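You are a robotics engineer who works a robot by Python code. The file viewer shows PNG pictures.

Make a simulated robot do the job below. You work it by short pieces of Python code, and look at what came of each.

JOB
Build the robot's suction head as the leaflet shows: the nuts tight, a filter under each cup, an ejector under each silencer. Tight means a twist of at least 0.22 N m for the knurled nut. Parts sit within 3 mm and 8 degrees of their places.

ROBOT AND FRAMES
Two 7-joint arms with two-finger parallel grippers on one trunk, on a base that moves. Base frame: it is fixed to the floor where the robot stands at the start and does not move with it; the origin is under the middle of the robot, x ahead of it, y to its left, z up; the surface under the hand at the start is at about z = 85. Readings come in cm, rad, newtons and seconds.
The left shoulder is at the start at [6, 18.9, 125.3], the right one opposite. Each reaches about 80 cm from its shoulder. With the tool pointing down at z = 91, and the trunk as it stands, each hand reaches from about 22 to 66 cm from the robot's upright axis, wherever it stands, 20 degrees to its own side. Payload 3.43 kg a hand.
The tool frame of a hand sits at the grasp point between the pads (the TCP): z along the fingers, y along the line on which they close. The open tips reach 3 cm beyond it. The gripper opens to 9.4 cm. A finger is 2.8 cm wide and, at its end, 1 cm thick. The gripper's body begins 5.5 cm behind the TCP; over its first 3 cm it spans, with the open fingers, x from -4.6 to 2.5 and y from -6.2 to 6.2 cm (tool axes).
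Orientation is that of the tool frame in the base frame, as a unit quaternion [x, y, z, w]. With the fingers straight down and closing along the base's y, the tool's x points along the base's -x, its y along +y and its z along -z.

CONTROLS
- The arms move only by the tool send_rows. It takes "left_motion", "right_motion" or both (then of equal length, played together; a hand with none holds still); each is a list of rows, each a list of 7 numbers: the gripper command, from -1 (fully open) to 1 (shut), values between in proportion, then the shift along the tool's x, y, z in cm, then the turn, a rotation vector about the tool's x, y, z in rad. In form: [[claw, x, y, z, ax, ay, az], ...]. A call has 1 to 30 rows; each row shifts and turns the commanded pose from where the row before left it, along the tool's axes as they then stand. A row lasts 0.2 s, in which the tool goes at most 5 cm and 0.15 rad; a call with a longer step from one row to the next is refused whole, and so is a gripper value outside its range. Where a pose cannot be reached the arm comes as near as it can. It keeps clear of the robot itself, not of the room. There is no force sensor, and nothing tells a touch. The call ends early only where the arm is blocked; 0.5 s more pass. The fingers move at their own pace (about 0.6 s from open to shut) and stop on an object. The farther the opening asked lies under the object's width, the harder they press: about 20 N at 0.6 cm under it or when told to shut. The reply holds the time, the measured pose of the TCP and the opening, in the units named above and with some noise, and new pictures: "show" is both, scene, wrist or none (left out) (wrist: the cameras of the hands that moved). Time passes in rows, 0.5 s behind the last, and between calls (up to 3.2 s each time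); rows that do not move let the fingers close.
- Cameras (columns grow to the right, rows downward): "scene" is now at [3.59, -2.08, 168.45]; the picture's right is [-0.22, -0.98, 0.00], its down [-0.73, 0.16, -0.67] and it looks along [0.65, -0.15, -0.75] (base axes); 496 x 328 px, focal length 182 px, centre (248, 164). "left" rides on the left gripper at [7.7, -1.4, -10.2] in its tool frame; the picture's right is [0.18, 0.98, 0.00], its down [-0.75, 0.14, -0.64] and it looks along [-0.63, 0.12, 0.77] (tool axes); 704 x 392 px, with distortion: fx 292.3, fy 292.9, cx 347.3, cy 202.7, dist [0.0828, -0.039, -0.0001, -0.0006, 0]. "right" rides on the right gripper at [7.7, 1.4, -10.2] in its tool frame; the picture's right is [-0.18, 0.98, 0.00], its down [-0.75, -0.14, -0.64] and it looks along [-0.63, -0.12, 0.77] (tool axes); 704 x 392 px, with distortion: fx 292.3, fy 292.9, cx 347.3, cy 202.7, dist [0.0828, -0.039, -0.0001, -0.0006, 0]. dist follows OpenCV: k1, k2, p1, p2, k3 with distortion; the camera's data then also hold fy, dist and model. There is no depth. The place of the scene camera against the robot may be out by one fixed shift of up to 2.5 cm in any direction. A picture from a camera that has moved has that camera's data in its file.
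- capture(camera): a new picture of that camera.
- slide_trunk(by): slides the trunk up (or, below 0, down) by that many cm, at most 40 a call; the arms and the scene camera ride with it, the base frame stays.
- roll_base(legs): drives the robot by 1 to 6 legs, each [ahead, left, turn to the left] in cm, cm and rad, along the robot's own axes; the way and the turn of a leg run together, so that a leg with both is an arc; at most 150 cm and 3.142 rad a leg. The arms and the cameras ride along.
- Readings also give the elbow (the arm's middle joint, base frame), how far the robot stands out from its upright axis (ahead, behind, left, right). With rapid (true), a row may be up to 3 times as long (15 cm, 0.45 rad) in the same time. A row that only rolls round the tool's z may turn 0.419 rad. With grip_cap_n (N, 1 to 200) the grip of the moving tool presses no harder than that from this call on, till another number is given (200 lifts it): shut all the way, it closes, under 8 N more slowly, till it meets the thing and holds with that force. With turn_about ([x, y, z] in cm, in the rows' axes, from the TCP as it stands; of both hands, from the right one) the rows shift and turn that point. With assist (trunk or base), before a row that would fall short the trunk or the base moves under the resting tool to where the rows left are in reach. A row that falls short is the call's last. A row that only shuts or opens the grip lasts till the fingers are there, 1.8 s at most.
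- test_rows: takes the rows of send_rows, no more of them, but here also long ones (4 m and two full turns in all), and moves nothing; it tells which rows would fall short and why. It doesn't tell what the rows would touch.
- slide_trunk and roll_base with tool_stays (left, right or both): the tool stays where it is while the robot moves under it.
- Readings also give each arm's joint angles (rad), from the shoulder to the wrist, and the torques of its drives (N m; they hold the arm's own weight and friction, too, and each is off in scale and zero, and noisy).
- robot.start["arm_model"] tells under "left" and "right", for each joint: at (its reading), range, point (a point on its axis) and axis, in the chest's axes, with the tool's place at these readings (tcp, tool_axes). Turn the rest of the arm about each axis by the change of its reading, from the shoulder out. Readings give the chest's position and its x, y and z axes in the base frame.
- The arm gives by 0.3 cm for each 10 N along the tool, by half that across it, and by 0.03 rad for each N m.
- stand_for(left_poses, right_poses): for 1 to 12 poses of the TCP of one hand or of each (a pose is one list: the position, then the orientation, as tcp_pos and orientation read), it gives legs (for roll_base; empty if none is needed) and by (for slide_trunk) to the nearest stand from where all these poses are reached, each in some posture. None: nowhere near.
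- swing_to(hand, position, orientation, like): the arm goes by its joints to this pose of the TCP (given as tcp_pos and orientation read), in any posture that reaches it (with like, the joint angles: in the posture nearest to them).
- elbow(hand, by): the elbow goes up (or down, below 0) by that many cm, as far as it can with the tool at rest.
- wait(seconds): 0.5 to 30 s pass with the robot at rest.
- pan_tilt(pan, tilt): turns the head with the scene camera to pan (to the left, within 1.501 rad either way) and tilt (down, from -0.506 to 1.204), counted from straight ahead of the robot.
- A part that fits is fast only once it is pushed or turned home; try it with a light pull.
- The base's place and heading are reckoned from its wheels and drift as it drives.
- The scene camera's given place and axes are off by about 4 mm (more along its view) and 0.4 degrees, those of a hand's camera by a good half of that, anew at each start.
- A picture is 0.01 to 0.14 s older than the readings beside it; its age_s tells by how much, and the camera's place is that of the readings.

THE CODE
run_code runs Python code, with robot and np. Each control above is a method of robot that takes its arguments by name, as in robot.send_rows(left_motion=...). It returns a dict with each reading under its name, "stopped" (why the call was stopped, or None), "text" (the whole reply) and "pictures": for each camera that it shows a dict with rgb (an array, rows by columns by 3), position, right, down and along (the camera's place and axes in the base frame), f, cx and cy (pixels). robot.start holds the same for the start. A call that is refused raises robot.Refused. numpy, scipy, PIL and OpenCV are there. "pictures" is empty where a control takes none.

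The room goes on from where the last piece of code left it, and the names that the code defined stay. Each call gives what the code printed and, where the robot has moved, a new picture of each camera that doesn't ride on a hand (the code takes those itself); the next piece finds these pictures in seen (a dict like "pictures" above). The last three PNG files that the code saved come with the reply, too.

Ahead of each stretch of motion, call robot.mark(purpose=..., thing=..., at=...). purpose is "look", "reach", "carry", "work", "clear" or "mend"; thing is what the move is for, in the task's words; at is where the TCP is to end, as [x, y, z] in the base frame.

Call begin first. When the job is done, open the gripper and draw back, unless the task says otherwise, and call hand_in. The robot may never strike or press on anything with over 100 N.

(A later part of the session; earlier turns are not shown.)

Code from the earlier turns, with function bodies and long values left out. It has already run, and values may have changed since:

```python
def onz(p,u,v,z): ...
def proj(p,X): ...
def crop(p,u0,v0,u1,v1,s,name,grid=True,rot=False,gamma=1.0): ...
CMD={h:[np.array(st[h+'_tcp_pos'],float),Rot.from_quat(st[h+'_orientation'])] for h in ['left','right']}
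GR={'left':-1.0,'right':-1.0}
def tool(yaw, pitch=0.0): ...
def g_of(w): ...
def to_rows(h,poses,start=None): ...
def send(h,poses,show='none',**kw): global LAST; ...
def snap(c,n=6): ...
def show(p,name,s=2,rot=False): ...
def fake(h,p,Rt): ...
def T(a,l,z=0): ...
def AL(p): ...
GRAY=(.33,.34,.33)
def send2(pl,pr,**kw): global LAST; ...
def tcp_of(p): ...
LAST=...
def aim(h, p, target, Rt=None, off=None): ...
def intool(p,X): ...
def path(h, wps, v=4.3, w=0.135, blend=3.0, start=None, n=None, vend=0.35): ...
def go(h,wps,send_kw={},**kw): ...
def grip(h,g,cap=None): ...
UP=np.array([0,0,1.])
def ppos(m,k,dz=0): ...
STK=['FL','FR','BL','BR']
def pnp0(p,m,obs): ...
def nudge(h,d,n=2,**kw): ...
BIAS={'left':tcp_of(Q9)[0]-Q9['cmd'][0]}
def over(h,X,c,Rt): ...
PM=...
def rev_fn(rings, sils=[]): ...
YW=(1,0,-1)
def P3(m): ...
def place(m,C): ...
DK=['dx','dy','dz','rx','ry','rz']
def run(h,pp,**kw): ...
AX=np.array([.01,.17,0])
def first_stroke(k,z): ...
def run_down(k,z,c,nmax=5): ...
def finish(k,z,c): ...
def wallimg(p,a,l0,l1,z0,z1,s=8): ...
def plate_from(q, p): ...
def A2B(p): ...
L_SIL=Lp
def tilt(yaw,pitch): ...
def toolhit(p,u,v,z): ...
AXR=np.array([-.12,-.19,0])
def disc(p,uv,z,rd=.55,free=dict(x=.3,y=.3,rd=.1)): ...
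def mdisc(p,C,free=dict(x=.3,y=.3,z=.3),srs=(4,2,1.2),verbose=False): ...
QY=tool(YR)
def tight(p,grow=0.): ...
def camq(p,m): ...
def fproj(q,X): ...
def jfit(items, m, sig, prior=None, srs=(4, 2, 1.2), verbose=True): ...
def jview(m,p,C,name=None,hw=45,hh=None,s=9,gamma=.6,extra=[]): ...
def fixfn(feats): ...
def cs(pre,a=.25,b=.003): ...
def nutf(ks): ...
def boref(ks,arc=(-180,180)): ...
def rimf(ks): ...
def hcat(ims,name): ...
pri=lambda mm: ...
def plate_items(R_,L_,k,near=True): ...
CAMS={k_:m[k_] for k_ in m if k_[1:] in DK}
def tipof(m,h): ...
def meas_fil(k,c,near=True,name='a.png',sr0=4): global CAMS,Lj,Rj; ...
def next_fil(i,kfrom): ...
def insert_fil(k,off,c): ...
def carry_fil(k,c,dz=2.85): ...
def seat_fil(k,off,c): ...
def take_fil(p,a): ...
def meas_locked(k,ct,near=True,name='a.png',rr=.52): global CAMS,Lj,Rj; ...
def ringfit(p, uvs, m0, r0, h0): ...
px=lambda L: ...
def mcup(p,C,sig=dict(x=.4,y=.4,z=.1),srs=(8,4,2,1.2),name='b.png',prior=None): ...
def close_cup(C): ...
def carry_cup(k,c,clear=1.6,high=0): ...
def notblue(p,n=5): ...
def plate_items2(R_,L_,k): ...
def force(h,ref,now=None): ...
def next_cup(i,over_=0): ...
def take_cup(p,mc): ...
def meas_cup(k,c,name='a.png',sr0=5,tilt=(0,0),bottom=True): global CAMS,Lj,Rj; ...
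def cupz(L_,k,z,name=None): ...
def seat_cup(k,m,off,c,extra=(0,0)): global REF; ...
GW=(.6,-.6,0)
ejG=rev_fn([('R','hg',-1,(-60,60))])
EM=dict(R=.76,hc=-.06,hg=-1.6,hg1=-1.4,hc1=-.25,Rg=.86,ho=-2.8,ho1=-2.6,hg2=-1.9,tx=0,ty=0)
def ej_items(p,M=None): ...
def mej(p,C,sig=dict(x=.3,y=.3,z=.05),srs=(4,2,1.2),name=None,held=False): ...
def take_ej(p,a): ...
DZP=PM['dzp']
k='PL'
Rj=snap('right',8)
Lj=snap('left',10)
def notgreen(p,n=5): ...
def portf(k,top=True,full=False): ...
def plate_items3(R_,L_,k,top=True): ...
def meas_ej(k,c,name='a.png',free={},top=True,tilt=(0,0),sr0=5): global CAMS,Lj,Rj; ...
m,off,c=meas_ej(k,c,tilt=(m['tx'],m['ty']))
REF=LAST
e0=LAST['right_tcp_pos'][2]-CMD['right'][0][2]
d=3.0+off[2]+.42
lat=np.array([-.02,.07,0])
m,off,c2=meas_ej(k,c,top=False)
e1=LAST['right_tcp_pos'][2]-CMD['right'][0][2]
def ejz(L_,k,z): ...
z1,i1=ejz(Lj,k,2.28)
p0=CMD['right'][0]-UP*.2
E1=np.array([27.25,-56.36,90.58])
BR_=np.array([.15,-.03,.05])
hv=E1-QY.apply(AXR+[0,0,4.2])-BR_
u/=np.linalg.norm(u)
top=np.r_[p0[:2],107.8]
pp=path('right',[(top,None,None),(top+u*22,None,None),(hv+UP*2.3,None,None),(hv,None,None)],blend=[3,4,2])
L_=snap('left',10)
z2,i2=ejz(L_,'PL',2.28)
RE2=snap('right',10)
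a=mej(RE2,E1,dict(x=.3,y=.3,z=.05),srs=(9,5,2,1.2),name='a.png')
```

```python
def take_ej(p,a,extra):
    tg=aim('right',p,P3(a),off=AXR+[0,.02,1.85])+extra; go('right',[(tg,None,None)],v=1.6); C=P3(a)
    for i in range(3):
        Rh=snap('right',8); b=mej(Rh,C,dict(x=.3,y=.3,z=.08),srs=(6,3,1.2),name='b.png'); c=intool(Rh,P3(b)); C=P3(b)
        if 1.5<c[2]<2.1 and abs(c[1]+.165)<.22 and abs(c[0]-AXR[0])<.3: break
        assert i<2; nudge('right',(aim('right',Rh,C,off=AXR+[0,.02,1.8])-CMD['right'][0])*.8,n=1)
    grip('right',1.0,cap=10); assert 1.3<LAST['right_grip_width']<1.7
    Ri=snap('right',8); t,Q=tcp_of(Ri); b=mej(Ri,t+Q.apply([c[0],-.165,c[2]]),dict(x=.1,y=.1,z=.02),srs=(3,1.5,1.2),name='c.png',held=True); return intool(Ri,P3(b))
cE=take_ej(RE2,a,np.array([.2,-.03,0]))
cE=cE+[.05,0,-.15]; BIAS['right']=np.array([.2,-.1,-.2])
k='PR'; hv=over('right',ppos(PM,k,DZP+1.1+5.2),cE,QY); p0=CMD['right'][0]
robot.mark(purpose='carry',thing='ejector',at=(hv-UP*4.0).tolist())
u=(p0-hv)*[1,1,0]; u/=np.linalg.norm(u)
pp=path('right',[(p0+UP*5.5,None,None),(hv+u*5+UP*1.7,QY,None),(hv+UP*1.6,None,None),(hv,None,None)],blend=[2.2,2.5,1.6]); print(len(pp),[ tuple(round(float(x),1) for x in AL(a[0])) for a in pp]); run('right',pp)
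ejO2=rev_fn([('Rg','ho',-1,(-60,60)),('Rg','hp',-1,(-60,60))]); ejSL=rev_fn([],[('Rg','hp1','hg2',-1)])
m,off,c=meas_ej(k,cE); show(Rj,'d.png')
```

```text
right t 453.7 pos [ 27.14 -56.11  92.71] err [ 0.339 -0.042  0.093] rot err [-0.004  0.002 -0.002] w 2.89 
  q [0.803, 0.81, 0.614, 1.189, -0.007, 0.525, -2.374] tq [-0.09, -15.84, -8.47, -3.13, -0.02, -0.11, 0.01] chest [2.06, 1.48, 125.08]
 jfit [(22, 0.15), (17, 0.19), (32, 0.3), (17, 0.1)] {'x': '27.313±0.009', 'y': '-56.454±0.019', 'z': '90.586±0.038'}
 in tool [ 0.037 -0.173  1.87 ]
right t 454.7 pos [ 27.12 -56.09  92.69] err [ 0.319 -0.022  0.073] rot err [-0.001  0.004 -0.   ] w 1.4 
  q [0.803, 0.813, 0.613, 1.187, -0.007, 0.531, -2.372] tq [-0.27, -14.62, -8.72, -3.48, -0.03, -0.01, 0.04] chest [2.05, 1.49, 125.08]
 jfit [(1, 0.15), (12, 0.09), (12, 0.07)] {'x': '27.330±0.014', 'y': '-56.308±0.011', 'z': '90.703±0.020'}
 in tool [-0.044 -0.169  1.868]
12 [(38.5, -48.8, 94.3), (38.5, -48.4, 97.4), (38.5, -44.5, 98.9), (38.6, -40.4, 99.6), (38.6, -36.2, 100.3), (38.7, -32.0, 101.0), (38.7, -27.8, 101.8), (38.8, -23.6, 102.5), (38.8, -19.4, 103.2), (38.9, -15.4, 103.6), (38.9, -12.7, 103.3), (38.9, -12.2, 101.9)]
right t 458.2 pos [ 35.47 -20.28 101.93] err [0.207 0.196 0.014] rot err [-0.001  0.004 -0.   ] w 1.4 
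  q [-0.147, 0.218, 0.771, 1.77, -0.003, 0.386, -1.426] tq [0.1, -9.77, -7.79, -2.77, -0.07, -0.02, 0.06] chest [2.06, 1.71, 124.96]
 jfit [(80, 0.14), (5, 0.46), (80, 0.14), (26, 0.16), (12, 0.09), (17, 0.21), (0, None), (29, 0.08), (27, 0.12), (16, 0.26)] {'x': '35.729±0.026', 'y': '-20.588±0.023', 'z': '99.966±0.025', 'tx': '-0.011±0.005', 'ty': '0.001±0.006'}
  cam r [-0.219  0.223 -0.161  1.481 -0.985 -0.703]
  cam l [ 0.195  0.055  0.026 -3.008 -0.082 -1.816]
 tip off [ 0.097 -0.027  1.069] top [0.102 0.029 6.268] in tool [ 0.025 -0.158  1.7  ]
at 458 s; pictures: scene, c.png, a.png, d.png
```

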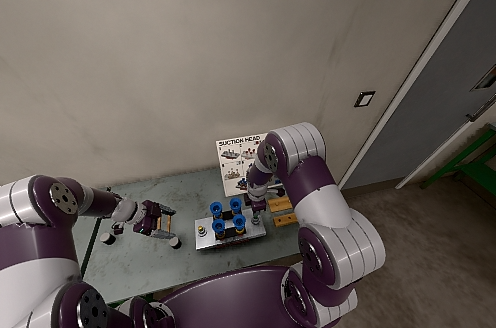

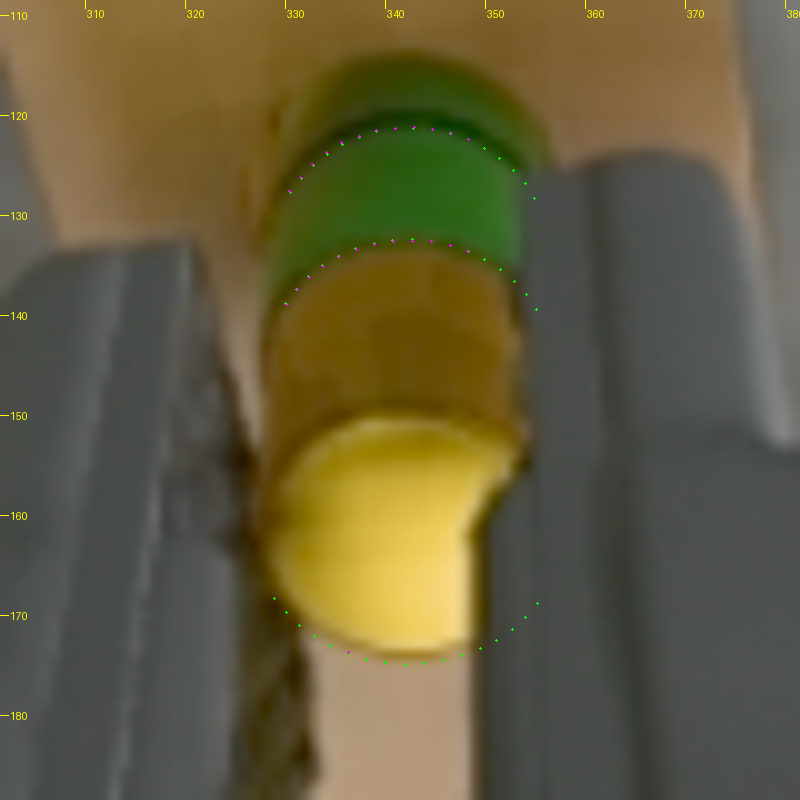

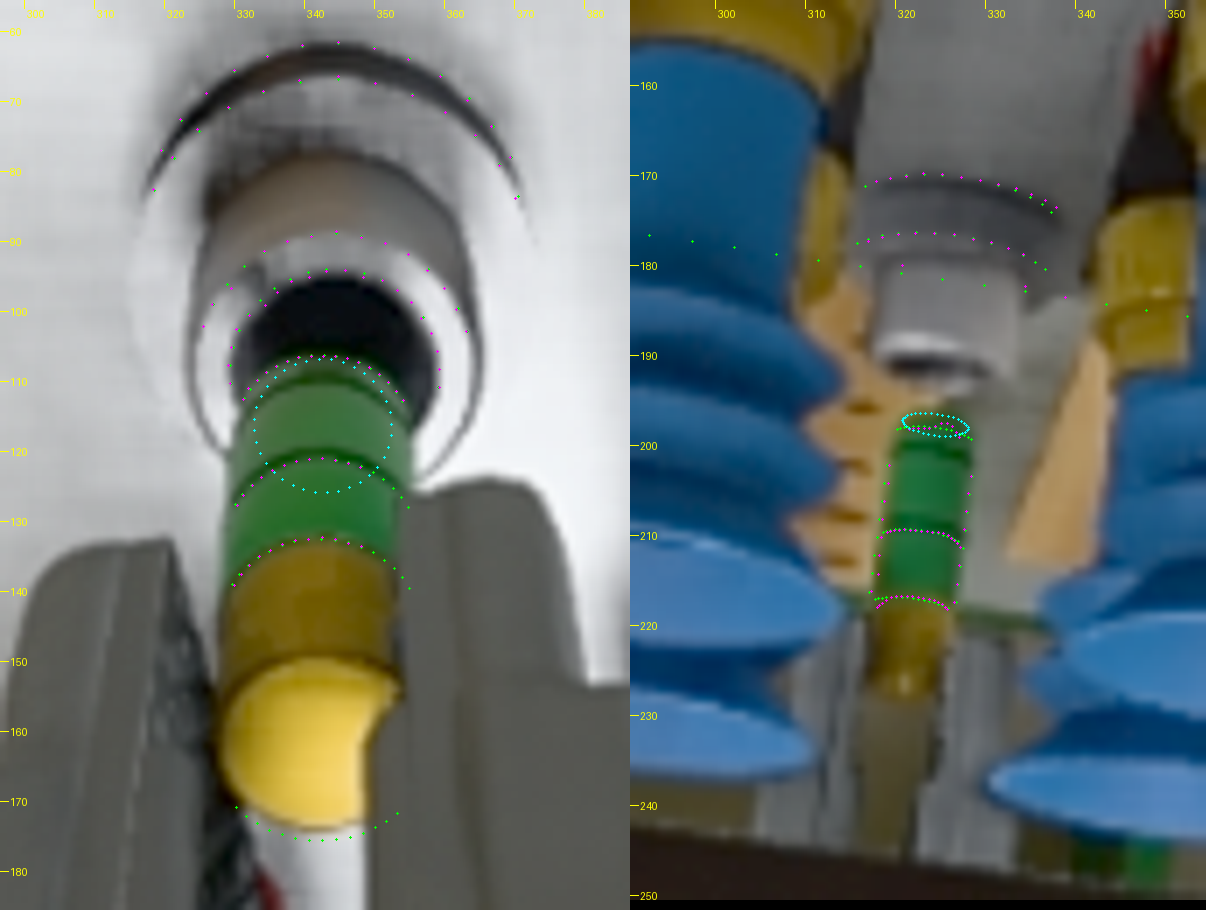

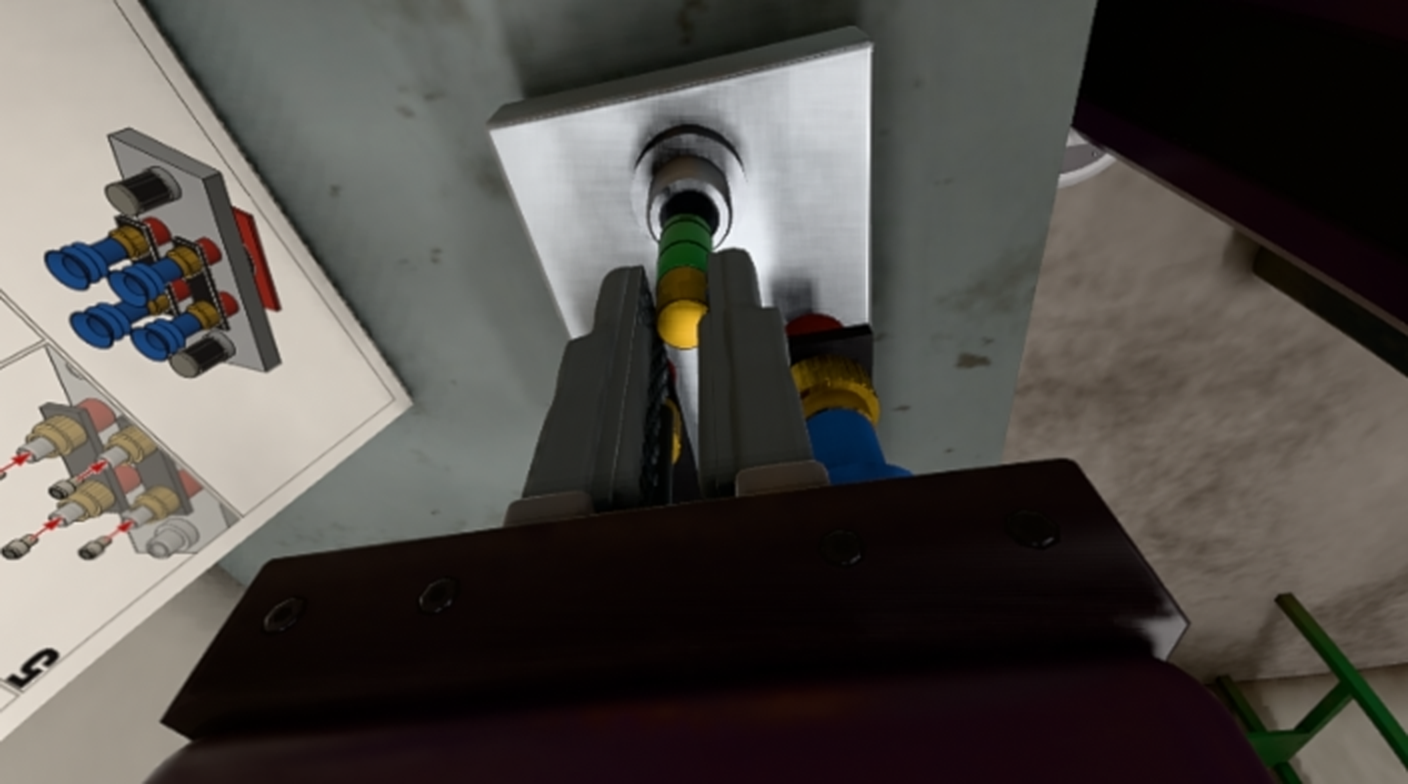

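```python
REF=LAST; p0=CMD['right'][0]; lat=np.array([-.05,.06,0])
go('right',[(p0+lat-UP*.6,None,None),(p0+lat+UP*(-2.92-.25-off[2]),None,None)],v=.9,blend=.2); F=force('right',REF)
m,off,c2=meas_ej(k,c,top=False); z1,i1=ejz(Lj,k,2.28)
```

```text
right t 459.9 pos [ 35.39 -20.28  97.98] err [0.177 0.136 0.303] rot err [-0.003  0.003 -0.002] w 1.4 
  q [-0.148, 0.323, 0.822, 1.712, -0.012, 0.286, -1.414] tq [-0.35, -7.16, -5.25, -1.57, 0.15, -0.13, -0.07] chest [1.89, 1.68, 125.05]
  force on the part ~ [-0.2  2.7 -9.7]
 jfit [(45, 0.1), (1, 0.14), (82, 0.23), (26, 0.14), (11, 0.36), (17, 0.11), (11, 0.18)] {'x': '35.572±0.026', 'y': '-20.641±0.027', 'z': '95.954±0.028', 'tx': '0.072±0.017', 'ty': '-0.024±0.021'}
  cam r [-0.087  0.082 -0.063 -1.549 -1.202 -3.188]
  cam l [ 0.239 -0.142  0.028 -1.895 -0.445  1.923]
 tip off [ 0.07   0.352 -2.929] top [-0.055 -0.024  2.256] in tool [ 0.14  -0.138  1.764]
 side view: ejector top above port 2.306
at 460 s; pictures: scene, a.png
```

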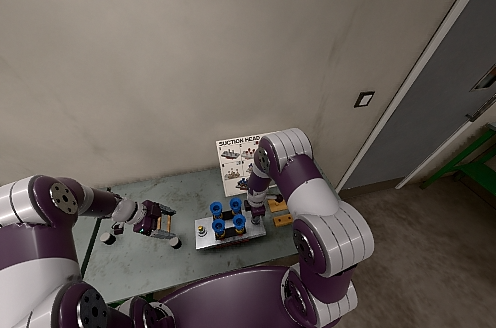

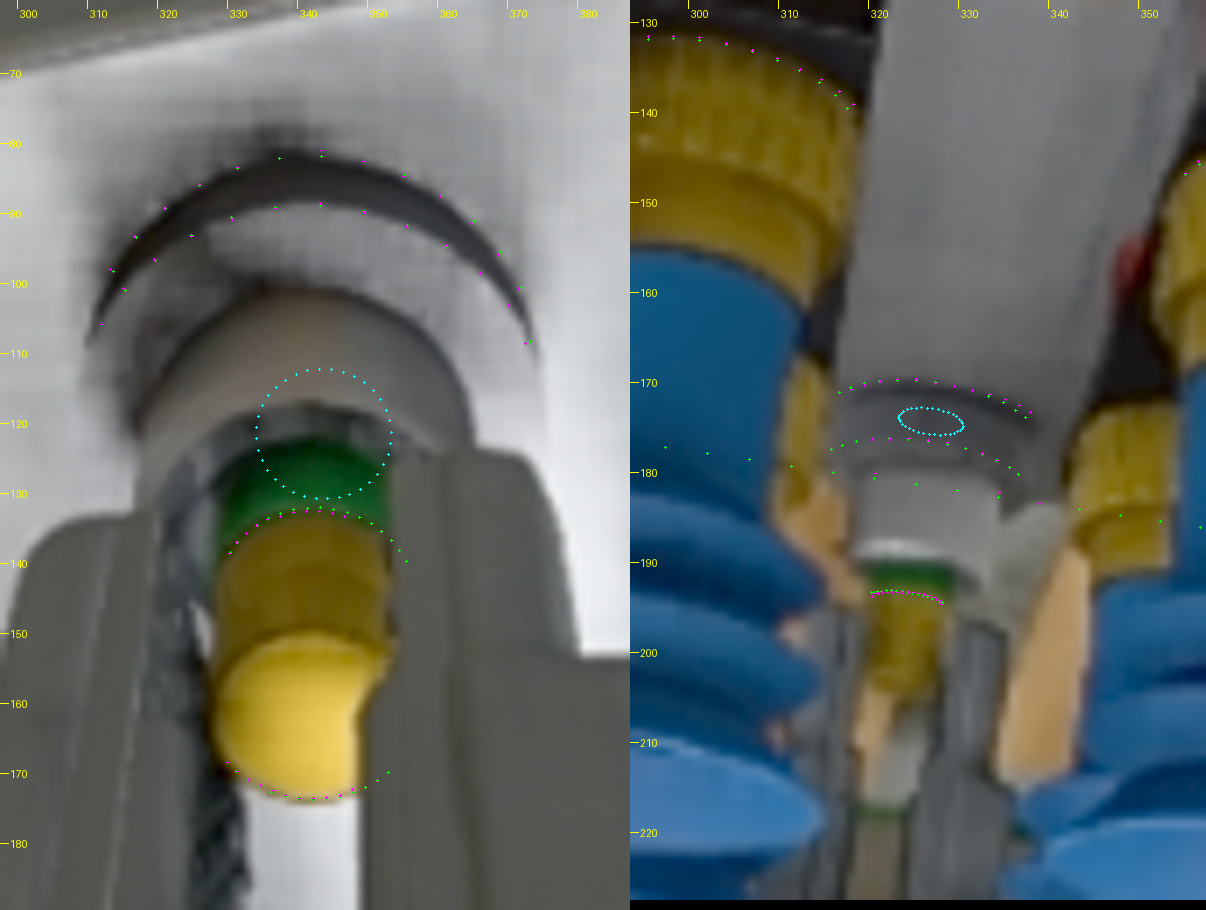

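```python
crop(L_SIL,130,130,250,240,8,'a.png',gamma=.5)
SC=snap('scene',12); crop(SC,90,195,200,260,12,'b.png')
silT=rev_fn([('R','H',-1,(-60,60)),('R','H',0,(200,290))]); silB=rev_fn([('Rb',None,1,(-70,70))],[('Rb','h1','h2',1)])
SM=dict(R=1.95,Rb=1.9,H=4.6,h1=.3,h2=3.8,tx=0,ty=0)
C=onz(L_SIL,177,207,89.6); print(C)
ms=jfit([(L_SIL,silT,GRAY,tight(L_SIL)),(L_SIL,silB,GRAY,tight(L_SIL))],place(SM,[C[0],C[1],85.0]),dict(x=.5,y=.5,R=.2,Rb=.2,H=.5),srs=(10,5,2,1.2))
jview(ms,L_SIL,P3(ms)+UP*2.3,'c.png',hw=60,s=8,gamma=.5); print(AL(P3(ms)))
```

```text
[41.942 14.631 89.6  ]
 jfit [(8, 0.09), (18, 0.02)] {'x': '41.919±0.020', 'y': '14.689±0.077', 'R': '1.883±0.098', 'Rb': '1.952±0.066', 'H': '4.783±0.072'}
[37.656 23.558 85.   ]
at 460 s; pictures: a.png, b.png, c.png
```

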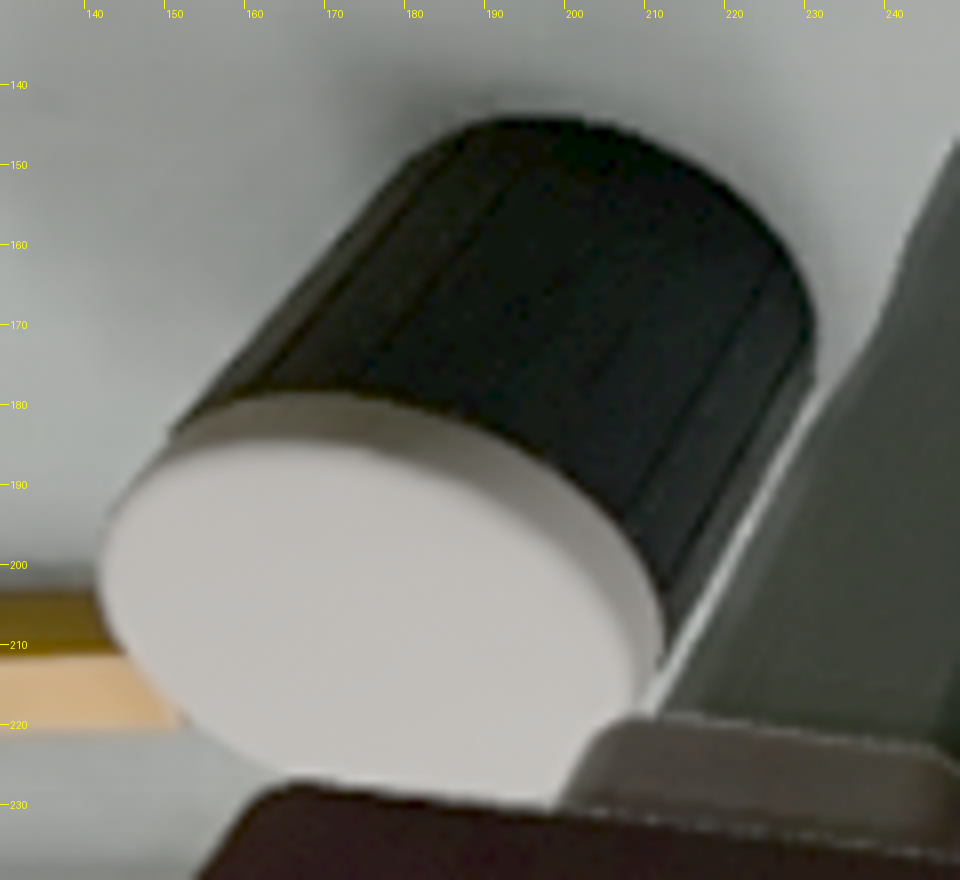

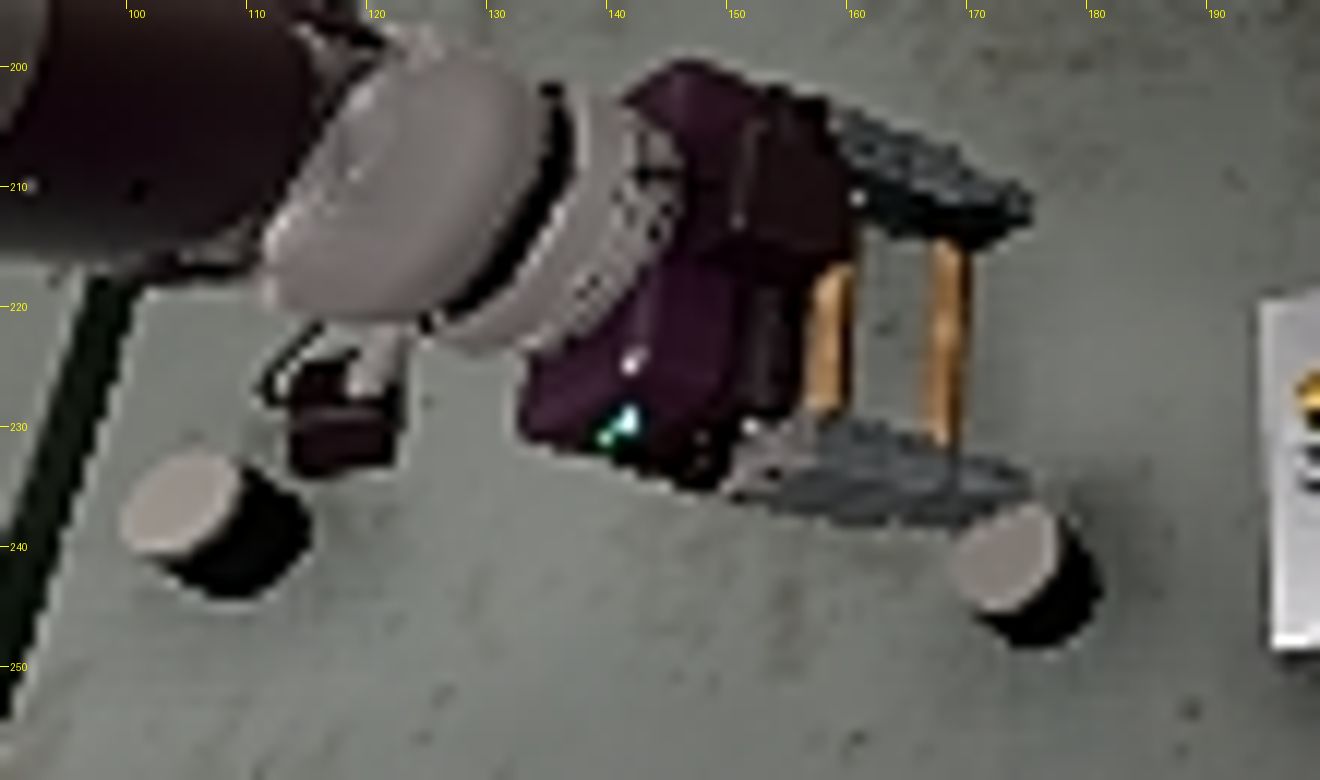

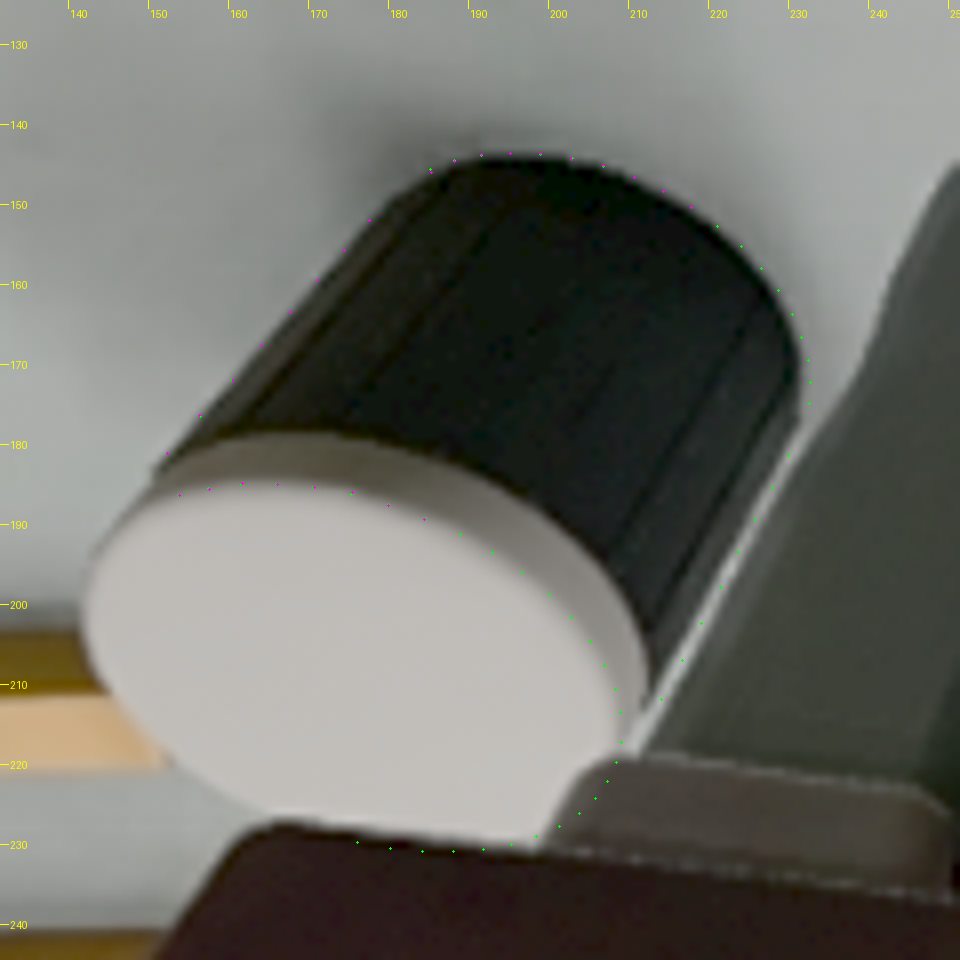

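```python
S1=np.array([41.92,14.66,85.0]); d_=S1[:2]-onz(SC,173.3,241,89.75)[:2]; S2=np.r_[onz(SC,104.8,236.3,89.75)[:2]+d_,85.0]; print(d_,S2,AL(S2),A2B([56.3,41,85]))
YL=-1.78; QL_=tool(YL); SH=4.75
hvL=S1+UP*SH-QL_.apply(AX+[0,0,4.7])-np.array([0,.05,.05])
pkR=T(39.7,-22.8,105); QpR=tool(1.36,.55)
p0=CMD['right'][0]; g0=GR['right']; GR['right']=g_of(2.9)
ppR=path('right',[(p0+UP*4.5,None,None),(pkR,QpR,g_of(8))],blend=2); 
ppL=path('left',[(hvL+UP*3,QL_,g_of(5.5)),(hvL,None,None)],blend=2); n=max(len(ppL),len(ppR))
ppR=path('right',[(p0+UP*4.5,None,None),(pkR,QpR,g_of(8))],blend=2,n=n); GR['right']=g0
ppL=path('left',[(hvL+UP*3,QL_,g_of(5.5)),(hvL,None,None)],blend=2,n=n)
for a,b in zip(ppL,ppR): print(AL(a[0]),AL(b[0]),AL(b[0]+b[1].apply([-4.6,0,-5.5])),AL(b[0]+b[1].apply([0,0,3])))
r=robot.test_rows(left_motion=to_rows('left',ppL),right_motion=to_rows('right',ppR)); print(r['text'])
fk_=fake('right',pkR,QpR); print(AL(fk_['position']),[(kk,np.round(proj(fk_,ppos(PM,kk,dz))[0])) for kk,dz in [('PL',-6),('PL',0),('PR',-6),('PR',3),('FR',4.6),('BR',4.6)]])
```

```text
[-0.442 -1.162] [56.249 40.73  85.   ] [45.901 52.115 85.   ] [56.021 41.437 85.   ]
[ 38.138  21.675 105.236] [ 38.844 -12.162  99.338] [ 38.793  -7.562 104.838] [ 38.844 -12.162  96.338]
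[ 38.022  22.003 103.803] [ 38.899 -12.841 102.228] [ 38.849  -8.437 107.887] [ 38.898 -12.735  99.23 ]
[ 37.868  22.44  101.893] [ 39.102 -15.362 103.026] [ 39.061 -11.731 109.209] [ 39.096 -14.868 100.067]
[37.713 22.878 99.983] [ 39.304 -17.883 103.695] [ 39.273 -15.087 110.298] [ 39.295 -17.009 100.826]
[37.567 23.293 98.141] [ 39.497 -20.279 104.331] [ 39.475 -18.319 111.228] [ 39.483 -19.056 101.591]
[37.505 23.467 95.762] [ 39.629 -21.918 104.766] [ 39.614 -20.548 111.804] [ 39.613 -20.468 102.139]
[37.505 23.469 94.4  ] [ 39.7 -22.8 105. ] [ 39.688 -21.753 112.093] [ 39.682 -21.232 102.442]
every row is in reach
[ 38.351 -34.526 109.826] [('PL', array([373., 187.])), ('PL', array([378., 222.])), ('PR', array([354.,  94.])), ('PR', array([365., 187.])), ('FR', array([411., 222.])), ('BR', array([339., 232.]))]
at 460 s; pictures: scene
```

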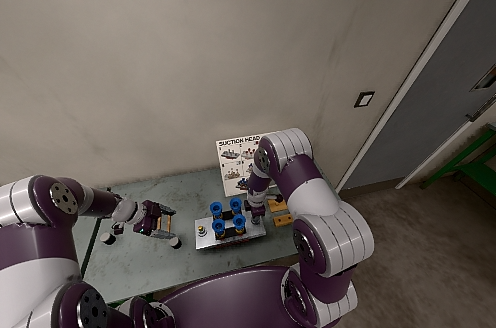

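```python
robot.mark(purpose='clear',thing='ejector',at=pkR.tolist())
grip('right',g_of(2.9))
robot.mark(purpose='reach',thing='silencer',at=(hvL-UP*3.3).tolist())
send2(ppL,ppR)
LSa=snap('left',10); show(LSa,'a.png'); RS=snap('right',10); show(RS,'b.png')
silT=rev_fn([('R','H',-1,(-60,60)),('R','H',0,(110,250))]); silC=rev_fn([('Rb','hc',-1,(-60,60))])
SM=dict(R=1.87,Rb=1.92,H=4.75,hc=4.2,h1=.3,h2=3.8,tx=0,ty=0); M=tight(LSa)
ms=jfit([(LSa,silT,GRAY,M),(LSa,silB,GRAY,M),(LSa,silC,GRAY,M)],place(SM,S1),dict(x=.5,y=.5,z=.03,R=.2,Rb=.2,H=.3,hc=.3),srs=(8,4,2,1.2))
jview(ms,LSa,P3(ms)+UP*2.6,'c.png',hw=60,s=8,gamma=.5); print(intool(LSa,P3(ms)))
```

```text
right t 460.6 pos [ 35.34 -20.29  97.62] err [ 0.127  0.126 -0.057] rot err [-0.005  0.003 -0.002] w 2.87 
  q [-0.148, 0.328, 0.827, 1.71, -0.014, 0.278, -1.412] tq [0.1, -10.21, -7.53, -2.46, 0.01, 0.02, -0.07] chest [1.86, 1.7, 124.98]
left t 463.1 pos [41.7  14.66 94.56] err [-0.052  0.024  0.16 ] rot err [ 0.003 -0.    -0.002] w 5.49 
  q [0.08, 0.316, 0.991, 1.628, -0.009, 0.204, -1.637] tq [-0.34, -6.35, -5.1, -2.45, -0.13, 0.21, 0.15] chest [1.94, 1.53, 125.03]
right t 463.1 pos [ 33.72 -30.9  104.99] err [ 0.014  0.082 -0.01 ] rot err [ 0.     0.001 -0.002] w 7.99 
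  q [0.485, 0.276, 0.815, 1.546, 0.637, 0.89, -2.562] tq [0.06, -11.23, -8.07, -2.91, 0.27, 0.47, -0.01] chest [1.94, 1.53, 125.03]
 jfit [(32, 0.42), (35, 0.12), (17, 0.11)] {'x': '42.196±0.006', 'y': '14.582±0.022', 'z': '85.000±0.030', 'R': '1.990±0.010', 'Rb': '1.921±0.012', 'H': '4.453±0.041', 'hc': '4.235±0.035'}
[-0.051  0.516  9.588]
at 463 s; pictures: scene, a.png, b.png, c.png
```

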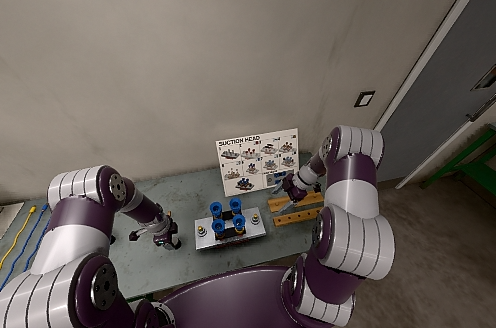

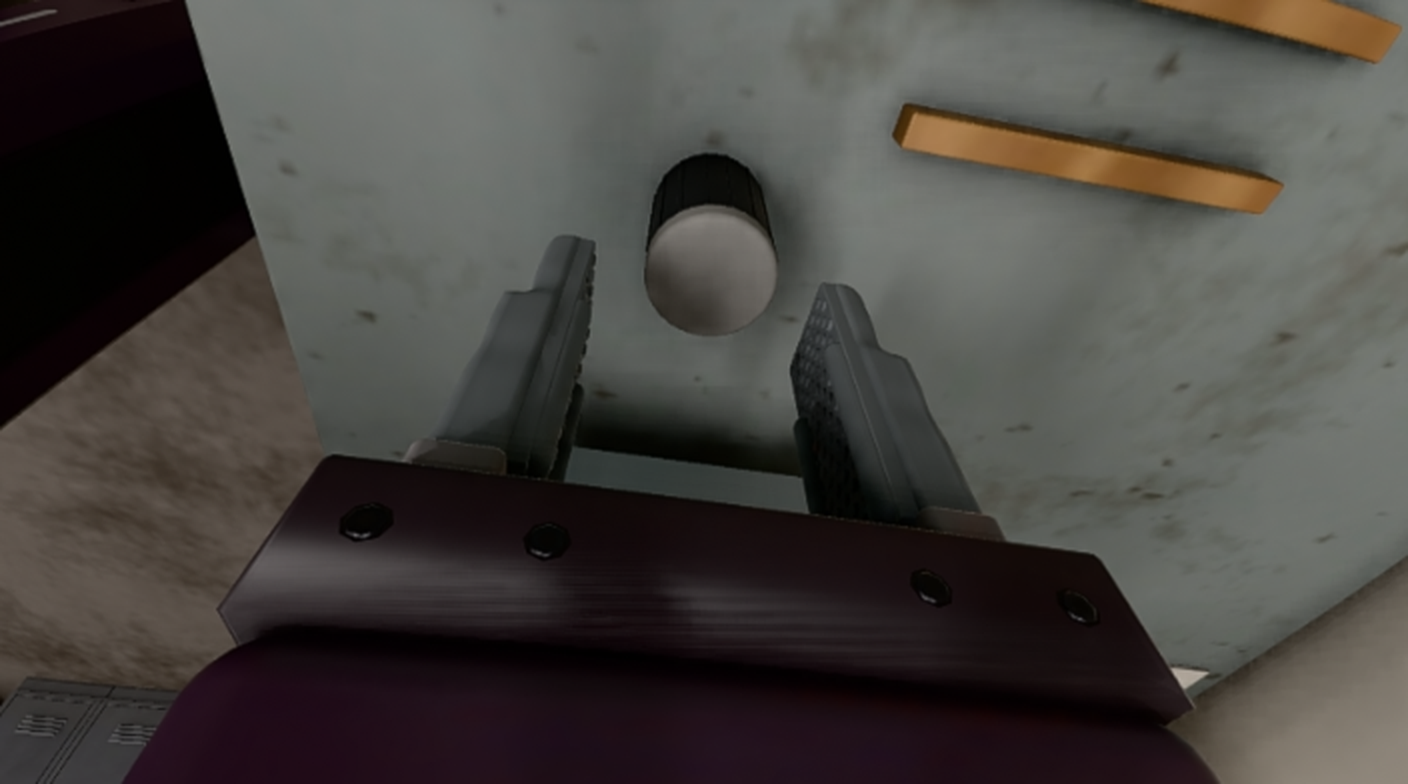

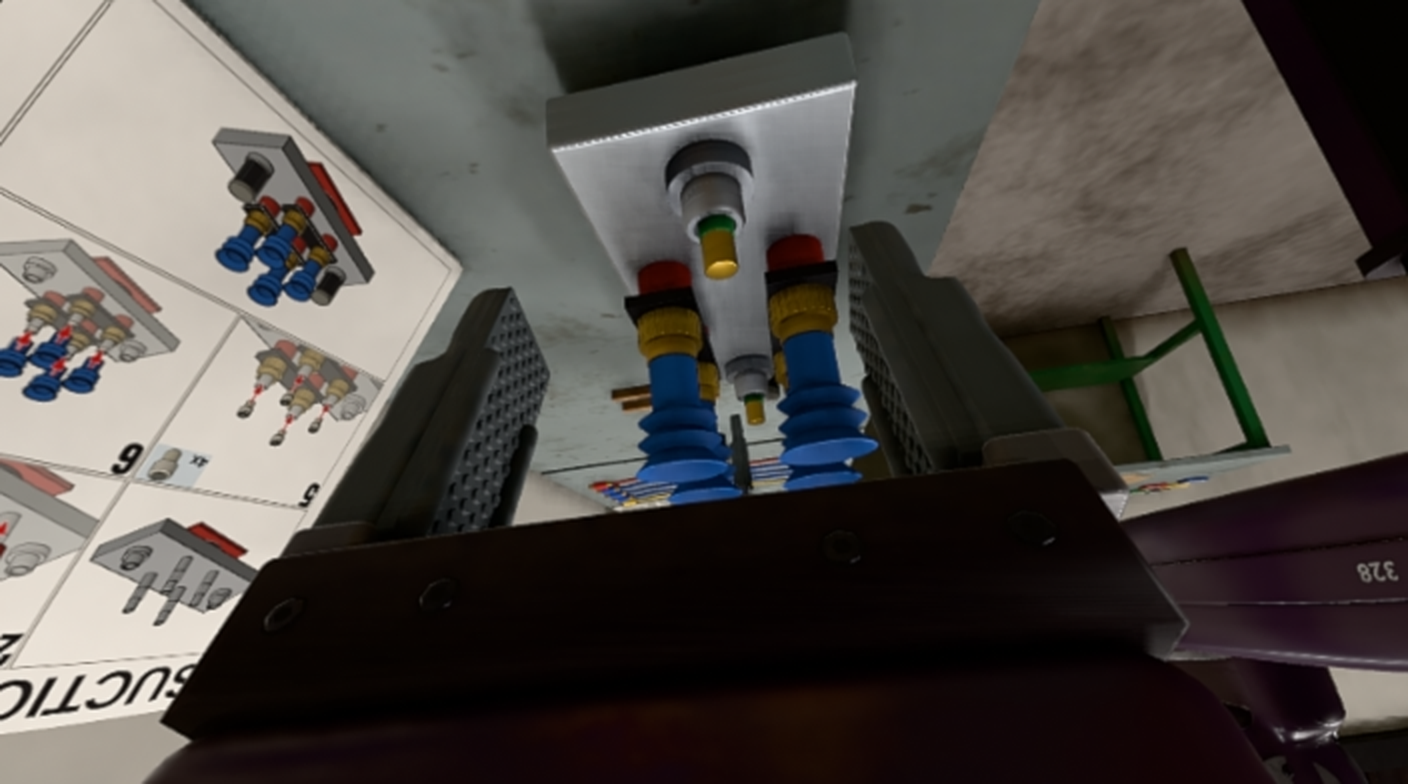

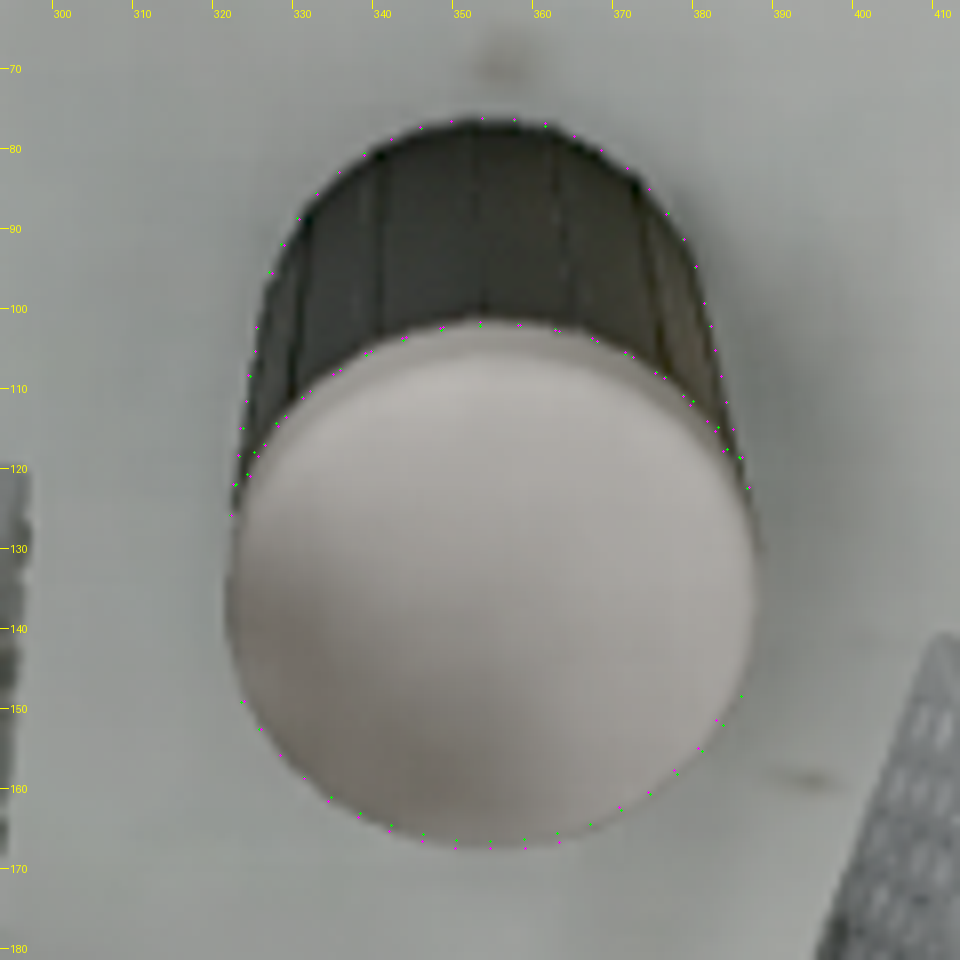

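```python
silT=rev_fn([('R','H',0,(100,260))]); silB0=rev_fn([('Rb',None,1,(-70,70))]); silS=rev_fn([],[('Rb','h1','h2',1)])
SM=dict(R=1.88,Rb=1.92,H=4.75,hc=4.23,h1=.3,h2=3.8,tx=0,ty=0)
def sil_items(p,M): return [(p,silT,GRAY,M),(p,silB0,GRAY,M),(p,silS,GRAY,M),(p,silC,GRAY,M)]
ms=jfit(sil_items(LSa,M),place(SM,P3(ms)),dict(x=.5,y=.5,z=.03,R=.05,Rb=.2,H=.3,hc=.3),srs=(4,2,1.2)); SM.update({k_:ms[k_] for k_ in ('R','Rb','H','hc')})
def msil(p,C,sig=dict(x=.4,y=.4,z=.08),srs=(6,3,1.2),name=None):
    m=jfit(sil_items(p,tight(p)),place(SM,C),sig,srs=srs); print(' in tool',intool(p,P3(m)))
    if name: jview(m,p,P3(m)+UP*2.6,name,hw=70,s=6,gamma=.5)
    return m
def take_sil(p,a,extra=np.zeros(3)):
    tg=aim('left',p,P3(a),off=AX+[0,0,6.15])+extra; go('left',[(tg,None,None)],v=1.9); C=P3(a)
    for i in range(3):
        Lh=snap('left',8); b=msil(Lh,C,name='b.png'); c=intool(Lh,P3(b)); C=P3(b)
        if 5.8<c[2]<6.45 and abs(c[1]-.165)<.25 and abs(c[0]-AX[0])<.3: break
        assert i<2; nudge('left',(aim('left',Lh,C,off=AX+[0,0,6.15])-CMD['left'][0])*.8,n=1)
    grip('left',1.0,cap=12); assert 3.5<LAST['left_grip_width']<4.0
    Li=snap('left',8); t,Q=tcp_of(Li); b=msil(Li,t+Q.apply([c[0],.165,c[2]]),dict(x=.2,y=.2,z=.03),srs=(4,2,1.2),name='c.png'); return intool(Li,P3(b))
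cS=take_sil(LSa,ms)
```

```text
jfit [(22, 0.25), (19, 0.2), (16, 0.14), (17, 0.13)] {'x': '42.192±0.006', 'y': '14.578±0.022', 'z': '84.999±0.030', 'R': '1.852±0.028', 'Rb': '1.924±0.012', 'H': '4.763±0.063', 'hc': '4.237±0.036'}
left t 464.3 pos [42.12 14.45 90.96] err [ 0.049 -0.065 -0.001] rot err [0.003 0.003 0.001] w 5.49 
  q [0.077, 0.443, 1.012, 1.536, -0.014, 0.15, -1.627] tq [-0.03, -6.99, -3.93, -2.56, -0.21, -0.03, 0.13] chest [1.96, 1.53, 125.03]
 jfit [(22, 0.1), (19, 0.19), (16, 0.21), (17, 0.21)] {'x': '42.137±0.005', 'y': '14.645±0.012', 'z': '85.003±0.020'}
 in tool [0.077 0.128 5.975]
left t 465.4 pos [42.11 14.48 90.99] err [ 0.039 -0.035  0.029] rot err [ 0.003 -0.     0.001] w 3.69 
  q [0.079, 0.442, 1.012, 1.536, -0.009, 0.15, -1.634] tq [-0.05, -6.53, -4.35, -1.98, -0.24, 0.21, 0.17] chest [1.93, 1.52, 125.04]
 jfit [(16, 0.1), (19, 0.12), (6, 0.32), (15, 0.21)] {'x': '42.188±0.007', 'y': '14.673±0.011', 'z': '85.013±0.018'}
 in tool [0.09  0.188 6.   ]
at 465 s; pictures: scene, b.png, c.png
```

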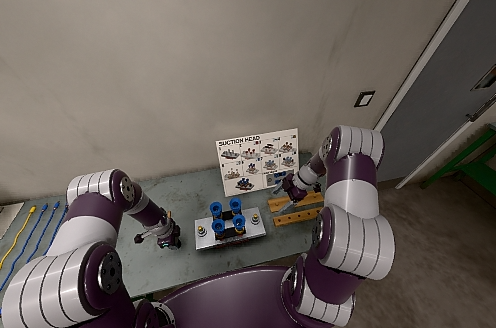

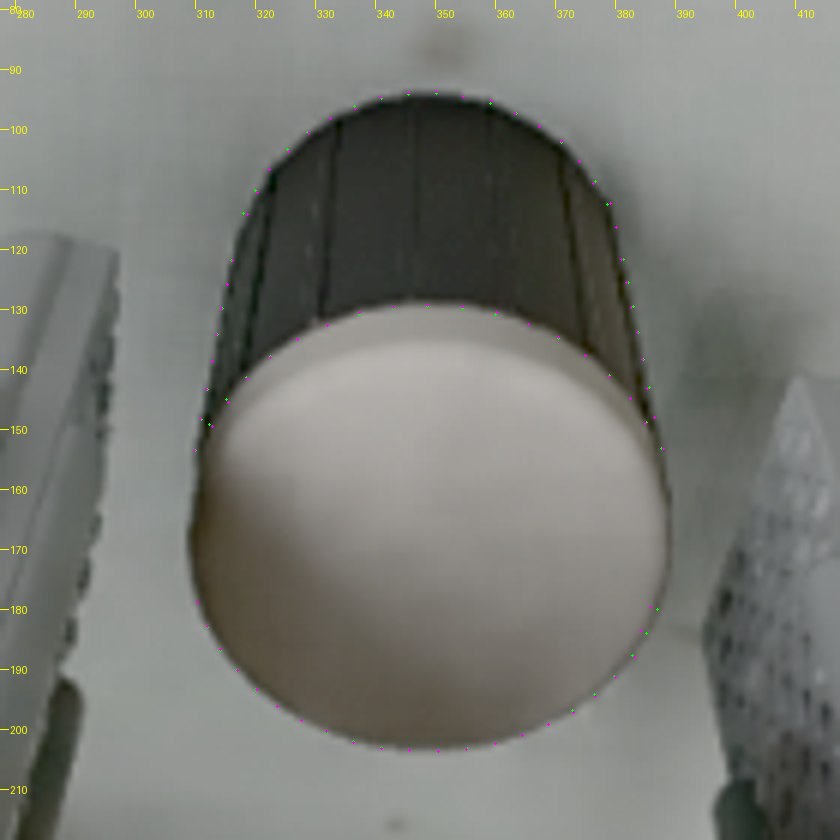

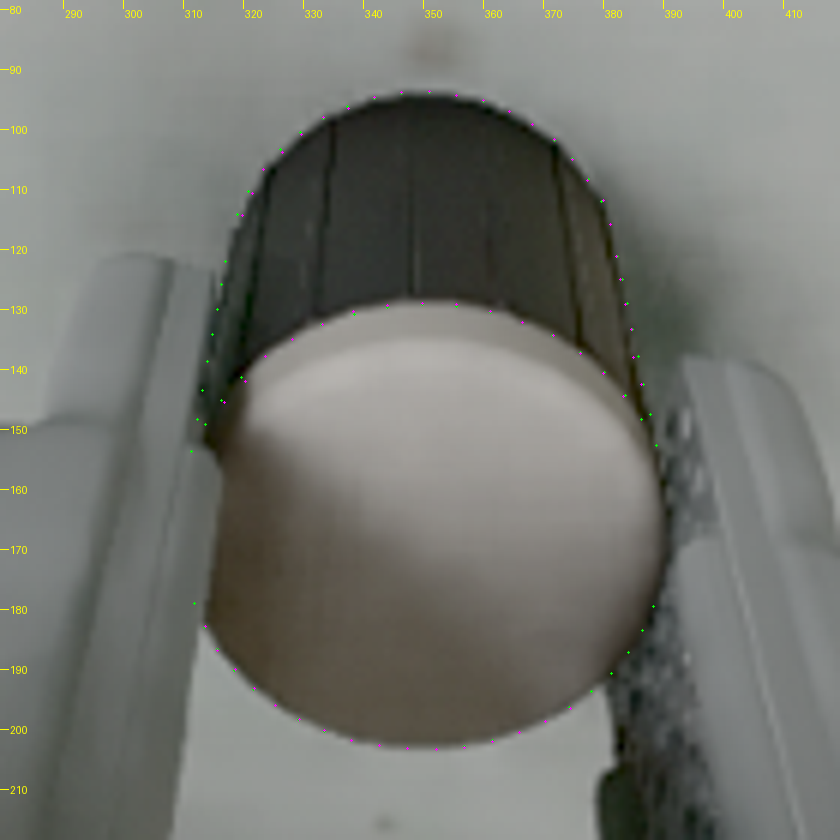

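```python
BIAS['left']=np.array([.3,-.1,.1]); k='PL'
hv=over('left',ppos(PM,k,DZP+2.2+.6),cS,QL_); p0=CMD['left'][0]
robot.mark(purpose='carry',thing='silencer',at=(hv-UP*4.6).tolist())
u=(p0-hv)*[1,1,0]; u/=np.linalg.norm(u)
pp=path('left',[(p0+UP*4,None,None),(hv+u*4.5+UP*1.2,QL_,None),(hv+UP*1.1,None,None),(hv,None,None)],blend=[2.2,2.2,1.1]); print(len(pp),[ tuple(round(float(x),1) for x in AL(a[0])) for a in pp]); run('left',pp)
d=pnp0(RS,PM,{'PL':(375,192),'PR':(357,104)}); 
def plate_items4(R_,L_,k):
    NR=tight(R_)&notblue(R_); NL=tight(L_)&notblue(L_); o='PR' if k=='PL' else 'PL'
    return [(R_,fixfn(portf('PR',False)+portf('PL',False)+['edges']),GRAY,NR,.8),(R_,fixfn([f_ for f_ in nutf(['FR','BR']) if f_[2]>1.5]),YW,NR),
            (L_,fixfn(portf(k,False)+['edges']),GRAY,NL),(L_,fixfn([f_ for f_ in nutf(STK) if f_[2]>1.5]),YW,NL,.5)]
CAMS={k_:0. for k_ in CAMS}; CAMS.update(ldx=.2,ldy=-.05,rdx=-.1,rdy=.1,rdz=-.1)
silSR=rev_fn([],[('Rb','h1','h3',0)]); SM['h3']=2.6
def meas_sil(k,c,name='a.png',tilt=(0,0),sr0=6,side=True):
    global CAMS,Rj,Lj
    Rj=snap('right',8); Lj=snap('left',8); IP=plate_items4(Rj,Lj,k); ML=tight(Lj); MR=tight(Rj)&notblue(Rj,3)
    m=jfit(IP,CAMS,{**cs('r',.2),**cs('l',.2)},srs=(sr0,3,1.5),verbose=False); t,Q=tcp_of(camq(Lj,m)); m=place({**m,**SM},t+Q.apply(c)); m.update(tx=tilt[0],ty=tilt[1])
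    pri=lambda mm:(intool(camq(Lj,mm),P3(mm))-c)/[.1,.05,.1]
    it=sil_items(Lj,ML)+([(Rj,silB0,GRAY,MR),(Rj,silSR,GRAY,MR)] if side else [])
    m=jfit(IP+it,m,{**cs('r',.2),**cs('l',.2),'x':.3,'y':.3,'z':.3,'tx':.02,'ty':.02},prior=pri,srs=(3,2,1.2))
    CAMS={k_:m[k_] for k_ in m if k_[1:] in DK}; off=P3(m)-ppos(PM,k,DZP); c2=intool(camq(Lj,m),P3(m)); print(' bottom off',off,'in tool',c2)
    ex=[(ppos(PM,k,DZP),1.26)]; s_=12 if k=='PL' else 8; w_=30 if k=='PL' else 45
    hcat([jview(m,Lj,P3(m)+UP*1.5,hw=70,hh=85,s=5,extra=ex,gamma=.5),jview(m,Rj,ppos(PM,k,DZP+1),hw=w_,hh=int(w_*1.2),s=s_,extra=ex,gamma=.5)],name); return m,off,c2
m,off,c=meas_sil(k,cS); jview(m,Lj,ppos(PM,k,-4),'b.png',hw=200,hh=130,s=3); jview(m,Rj,ppos(PM,'PR',-4),'c.png',hw=130,hh=110,s=4)
```

```text
7 [(37.8, 23.4, 92.6), (37.9, 22.8, 95.4), (38.0, 20.3, 98.5), (38.2, 17.6, 101.5), (38.3, 14.5, 103.5), (38.5, 11.9, 103.5), (38.5, 11.3, 102.4)]
left t 467.2 pos [ 39.84   2.65 102.52] err [-0.19   0.142  0.122] rot err [ 0.006 -0.001  0.001] w 3.69 
  q [-0.307, 0.159, 0.848, 1.705, -0.007, 0.429, -1.251] tq [0.13, -6.54, -5.62, -3.63, -0.09, 0.07, 0.08] chest [1.94, 1.5, 125.03]
 jfit [(88, 0.21), (25, 0.18), (41, 0.19), (1, 1.08), (16, 0.1), (19, 0.2), (5, 0.2), (14, 0.15), (13, 0.01), (8, 0.1)] {'x': '40.206±0.020', 'y': '2.608±0.019', 'z': '96.551±0.027', 'tx': '-0.002±0.004', 'ty': '-0.006±0.004'}
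  cam r [-0.1    0.211 -0.083  1.908 -0.885 -0.75 ]
  cam l [ 0.137 -0.082 -0.157 -0.507 -3.294 -0.513]
 bottom off [-0.327  0.151  2.853] in tool [0.077 0.193 6.005]
at 467 s; pictures: scene, a.png, b.png, c.png
```

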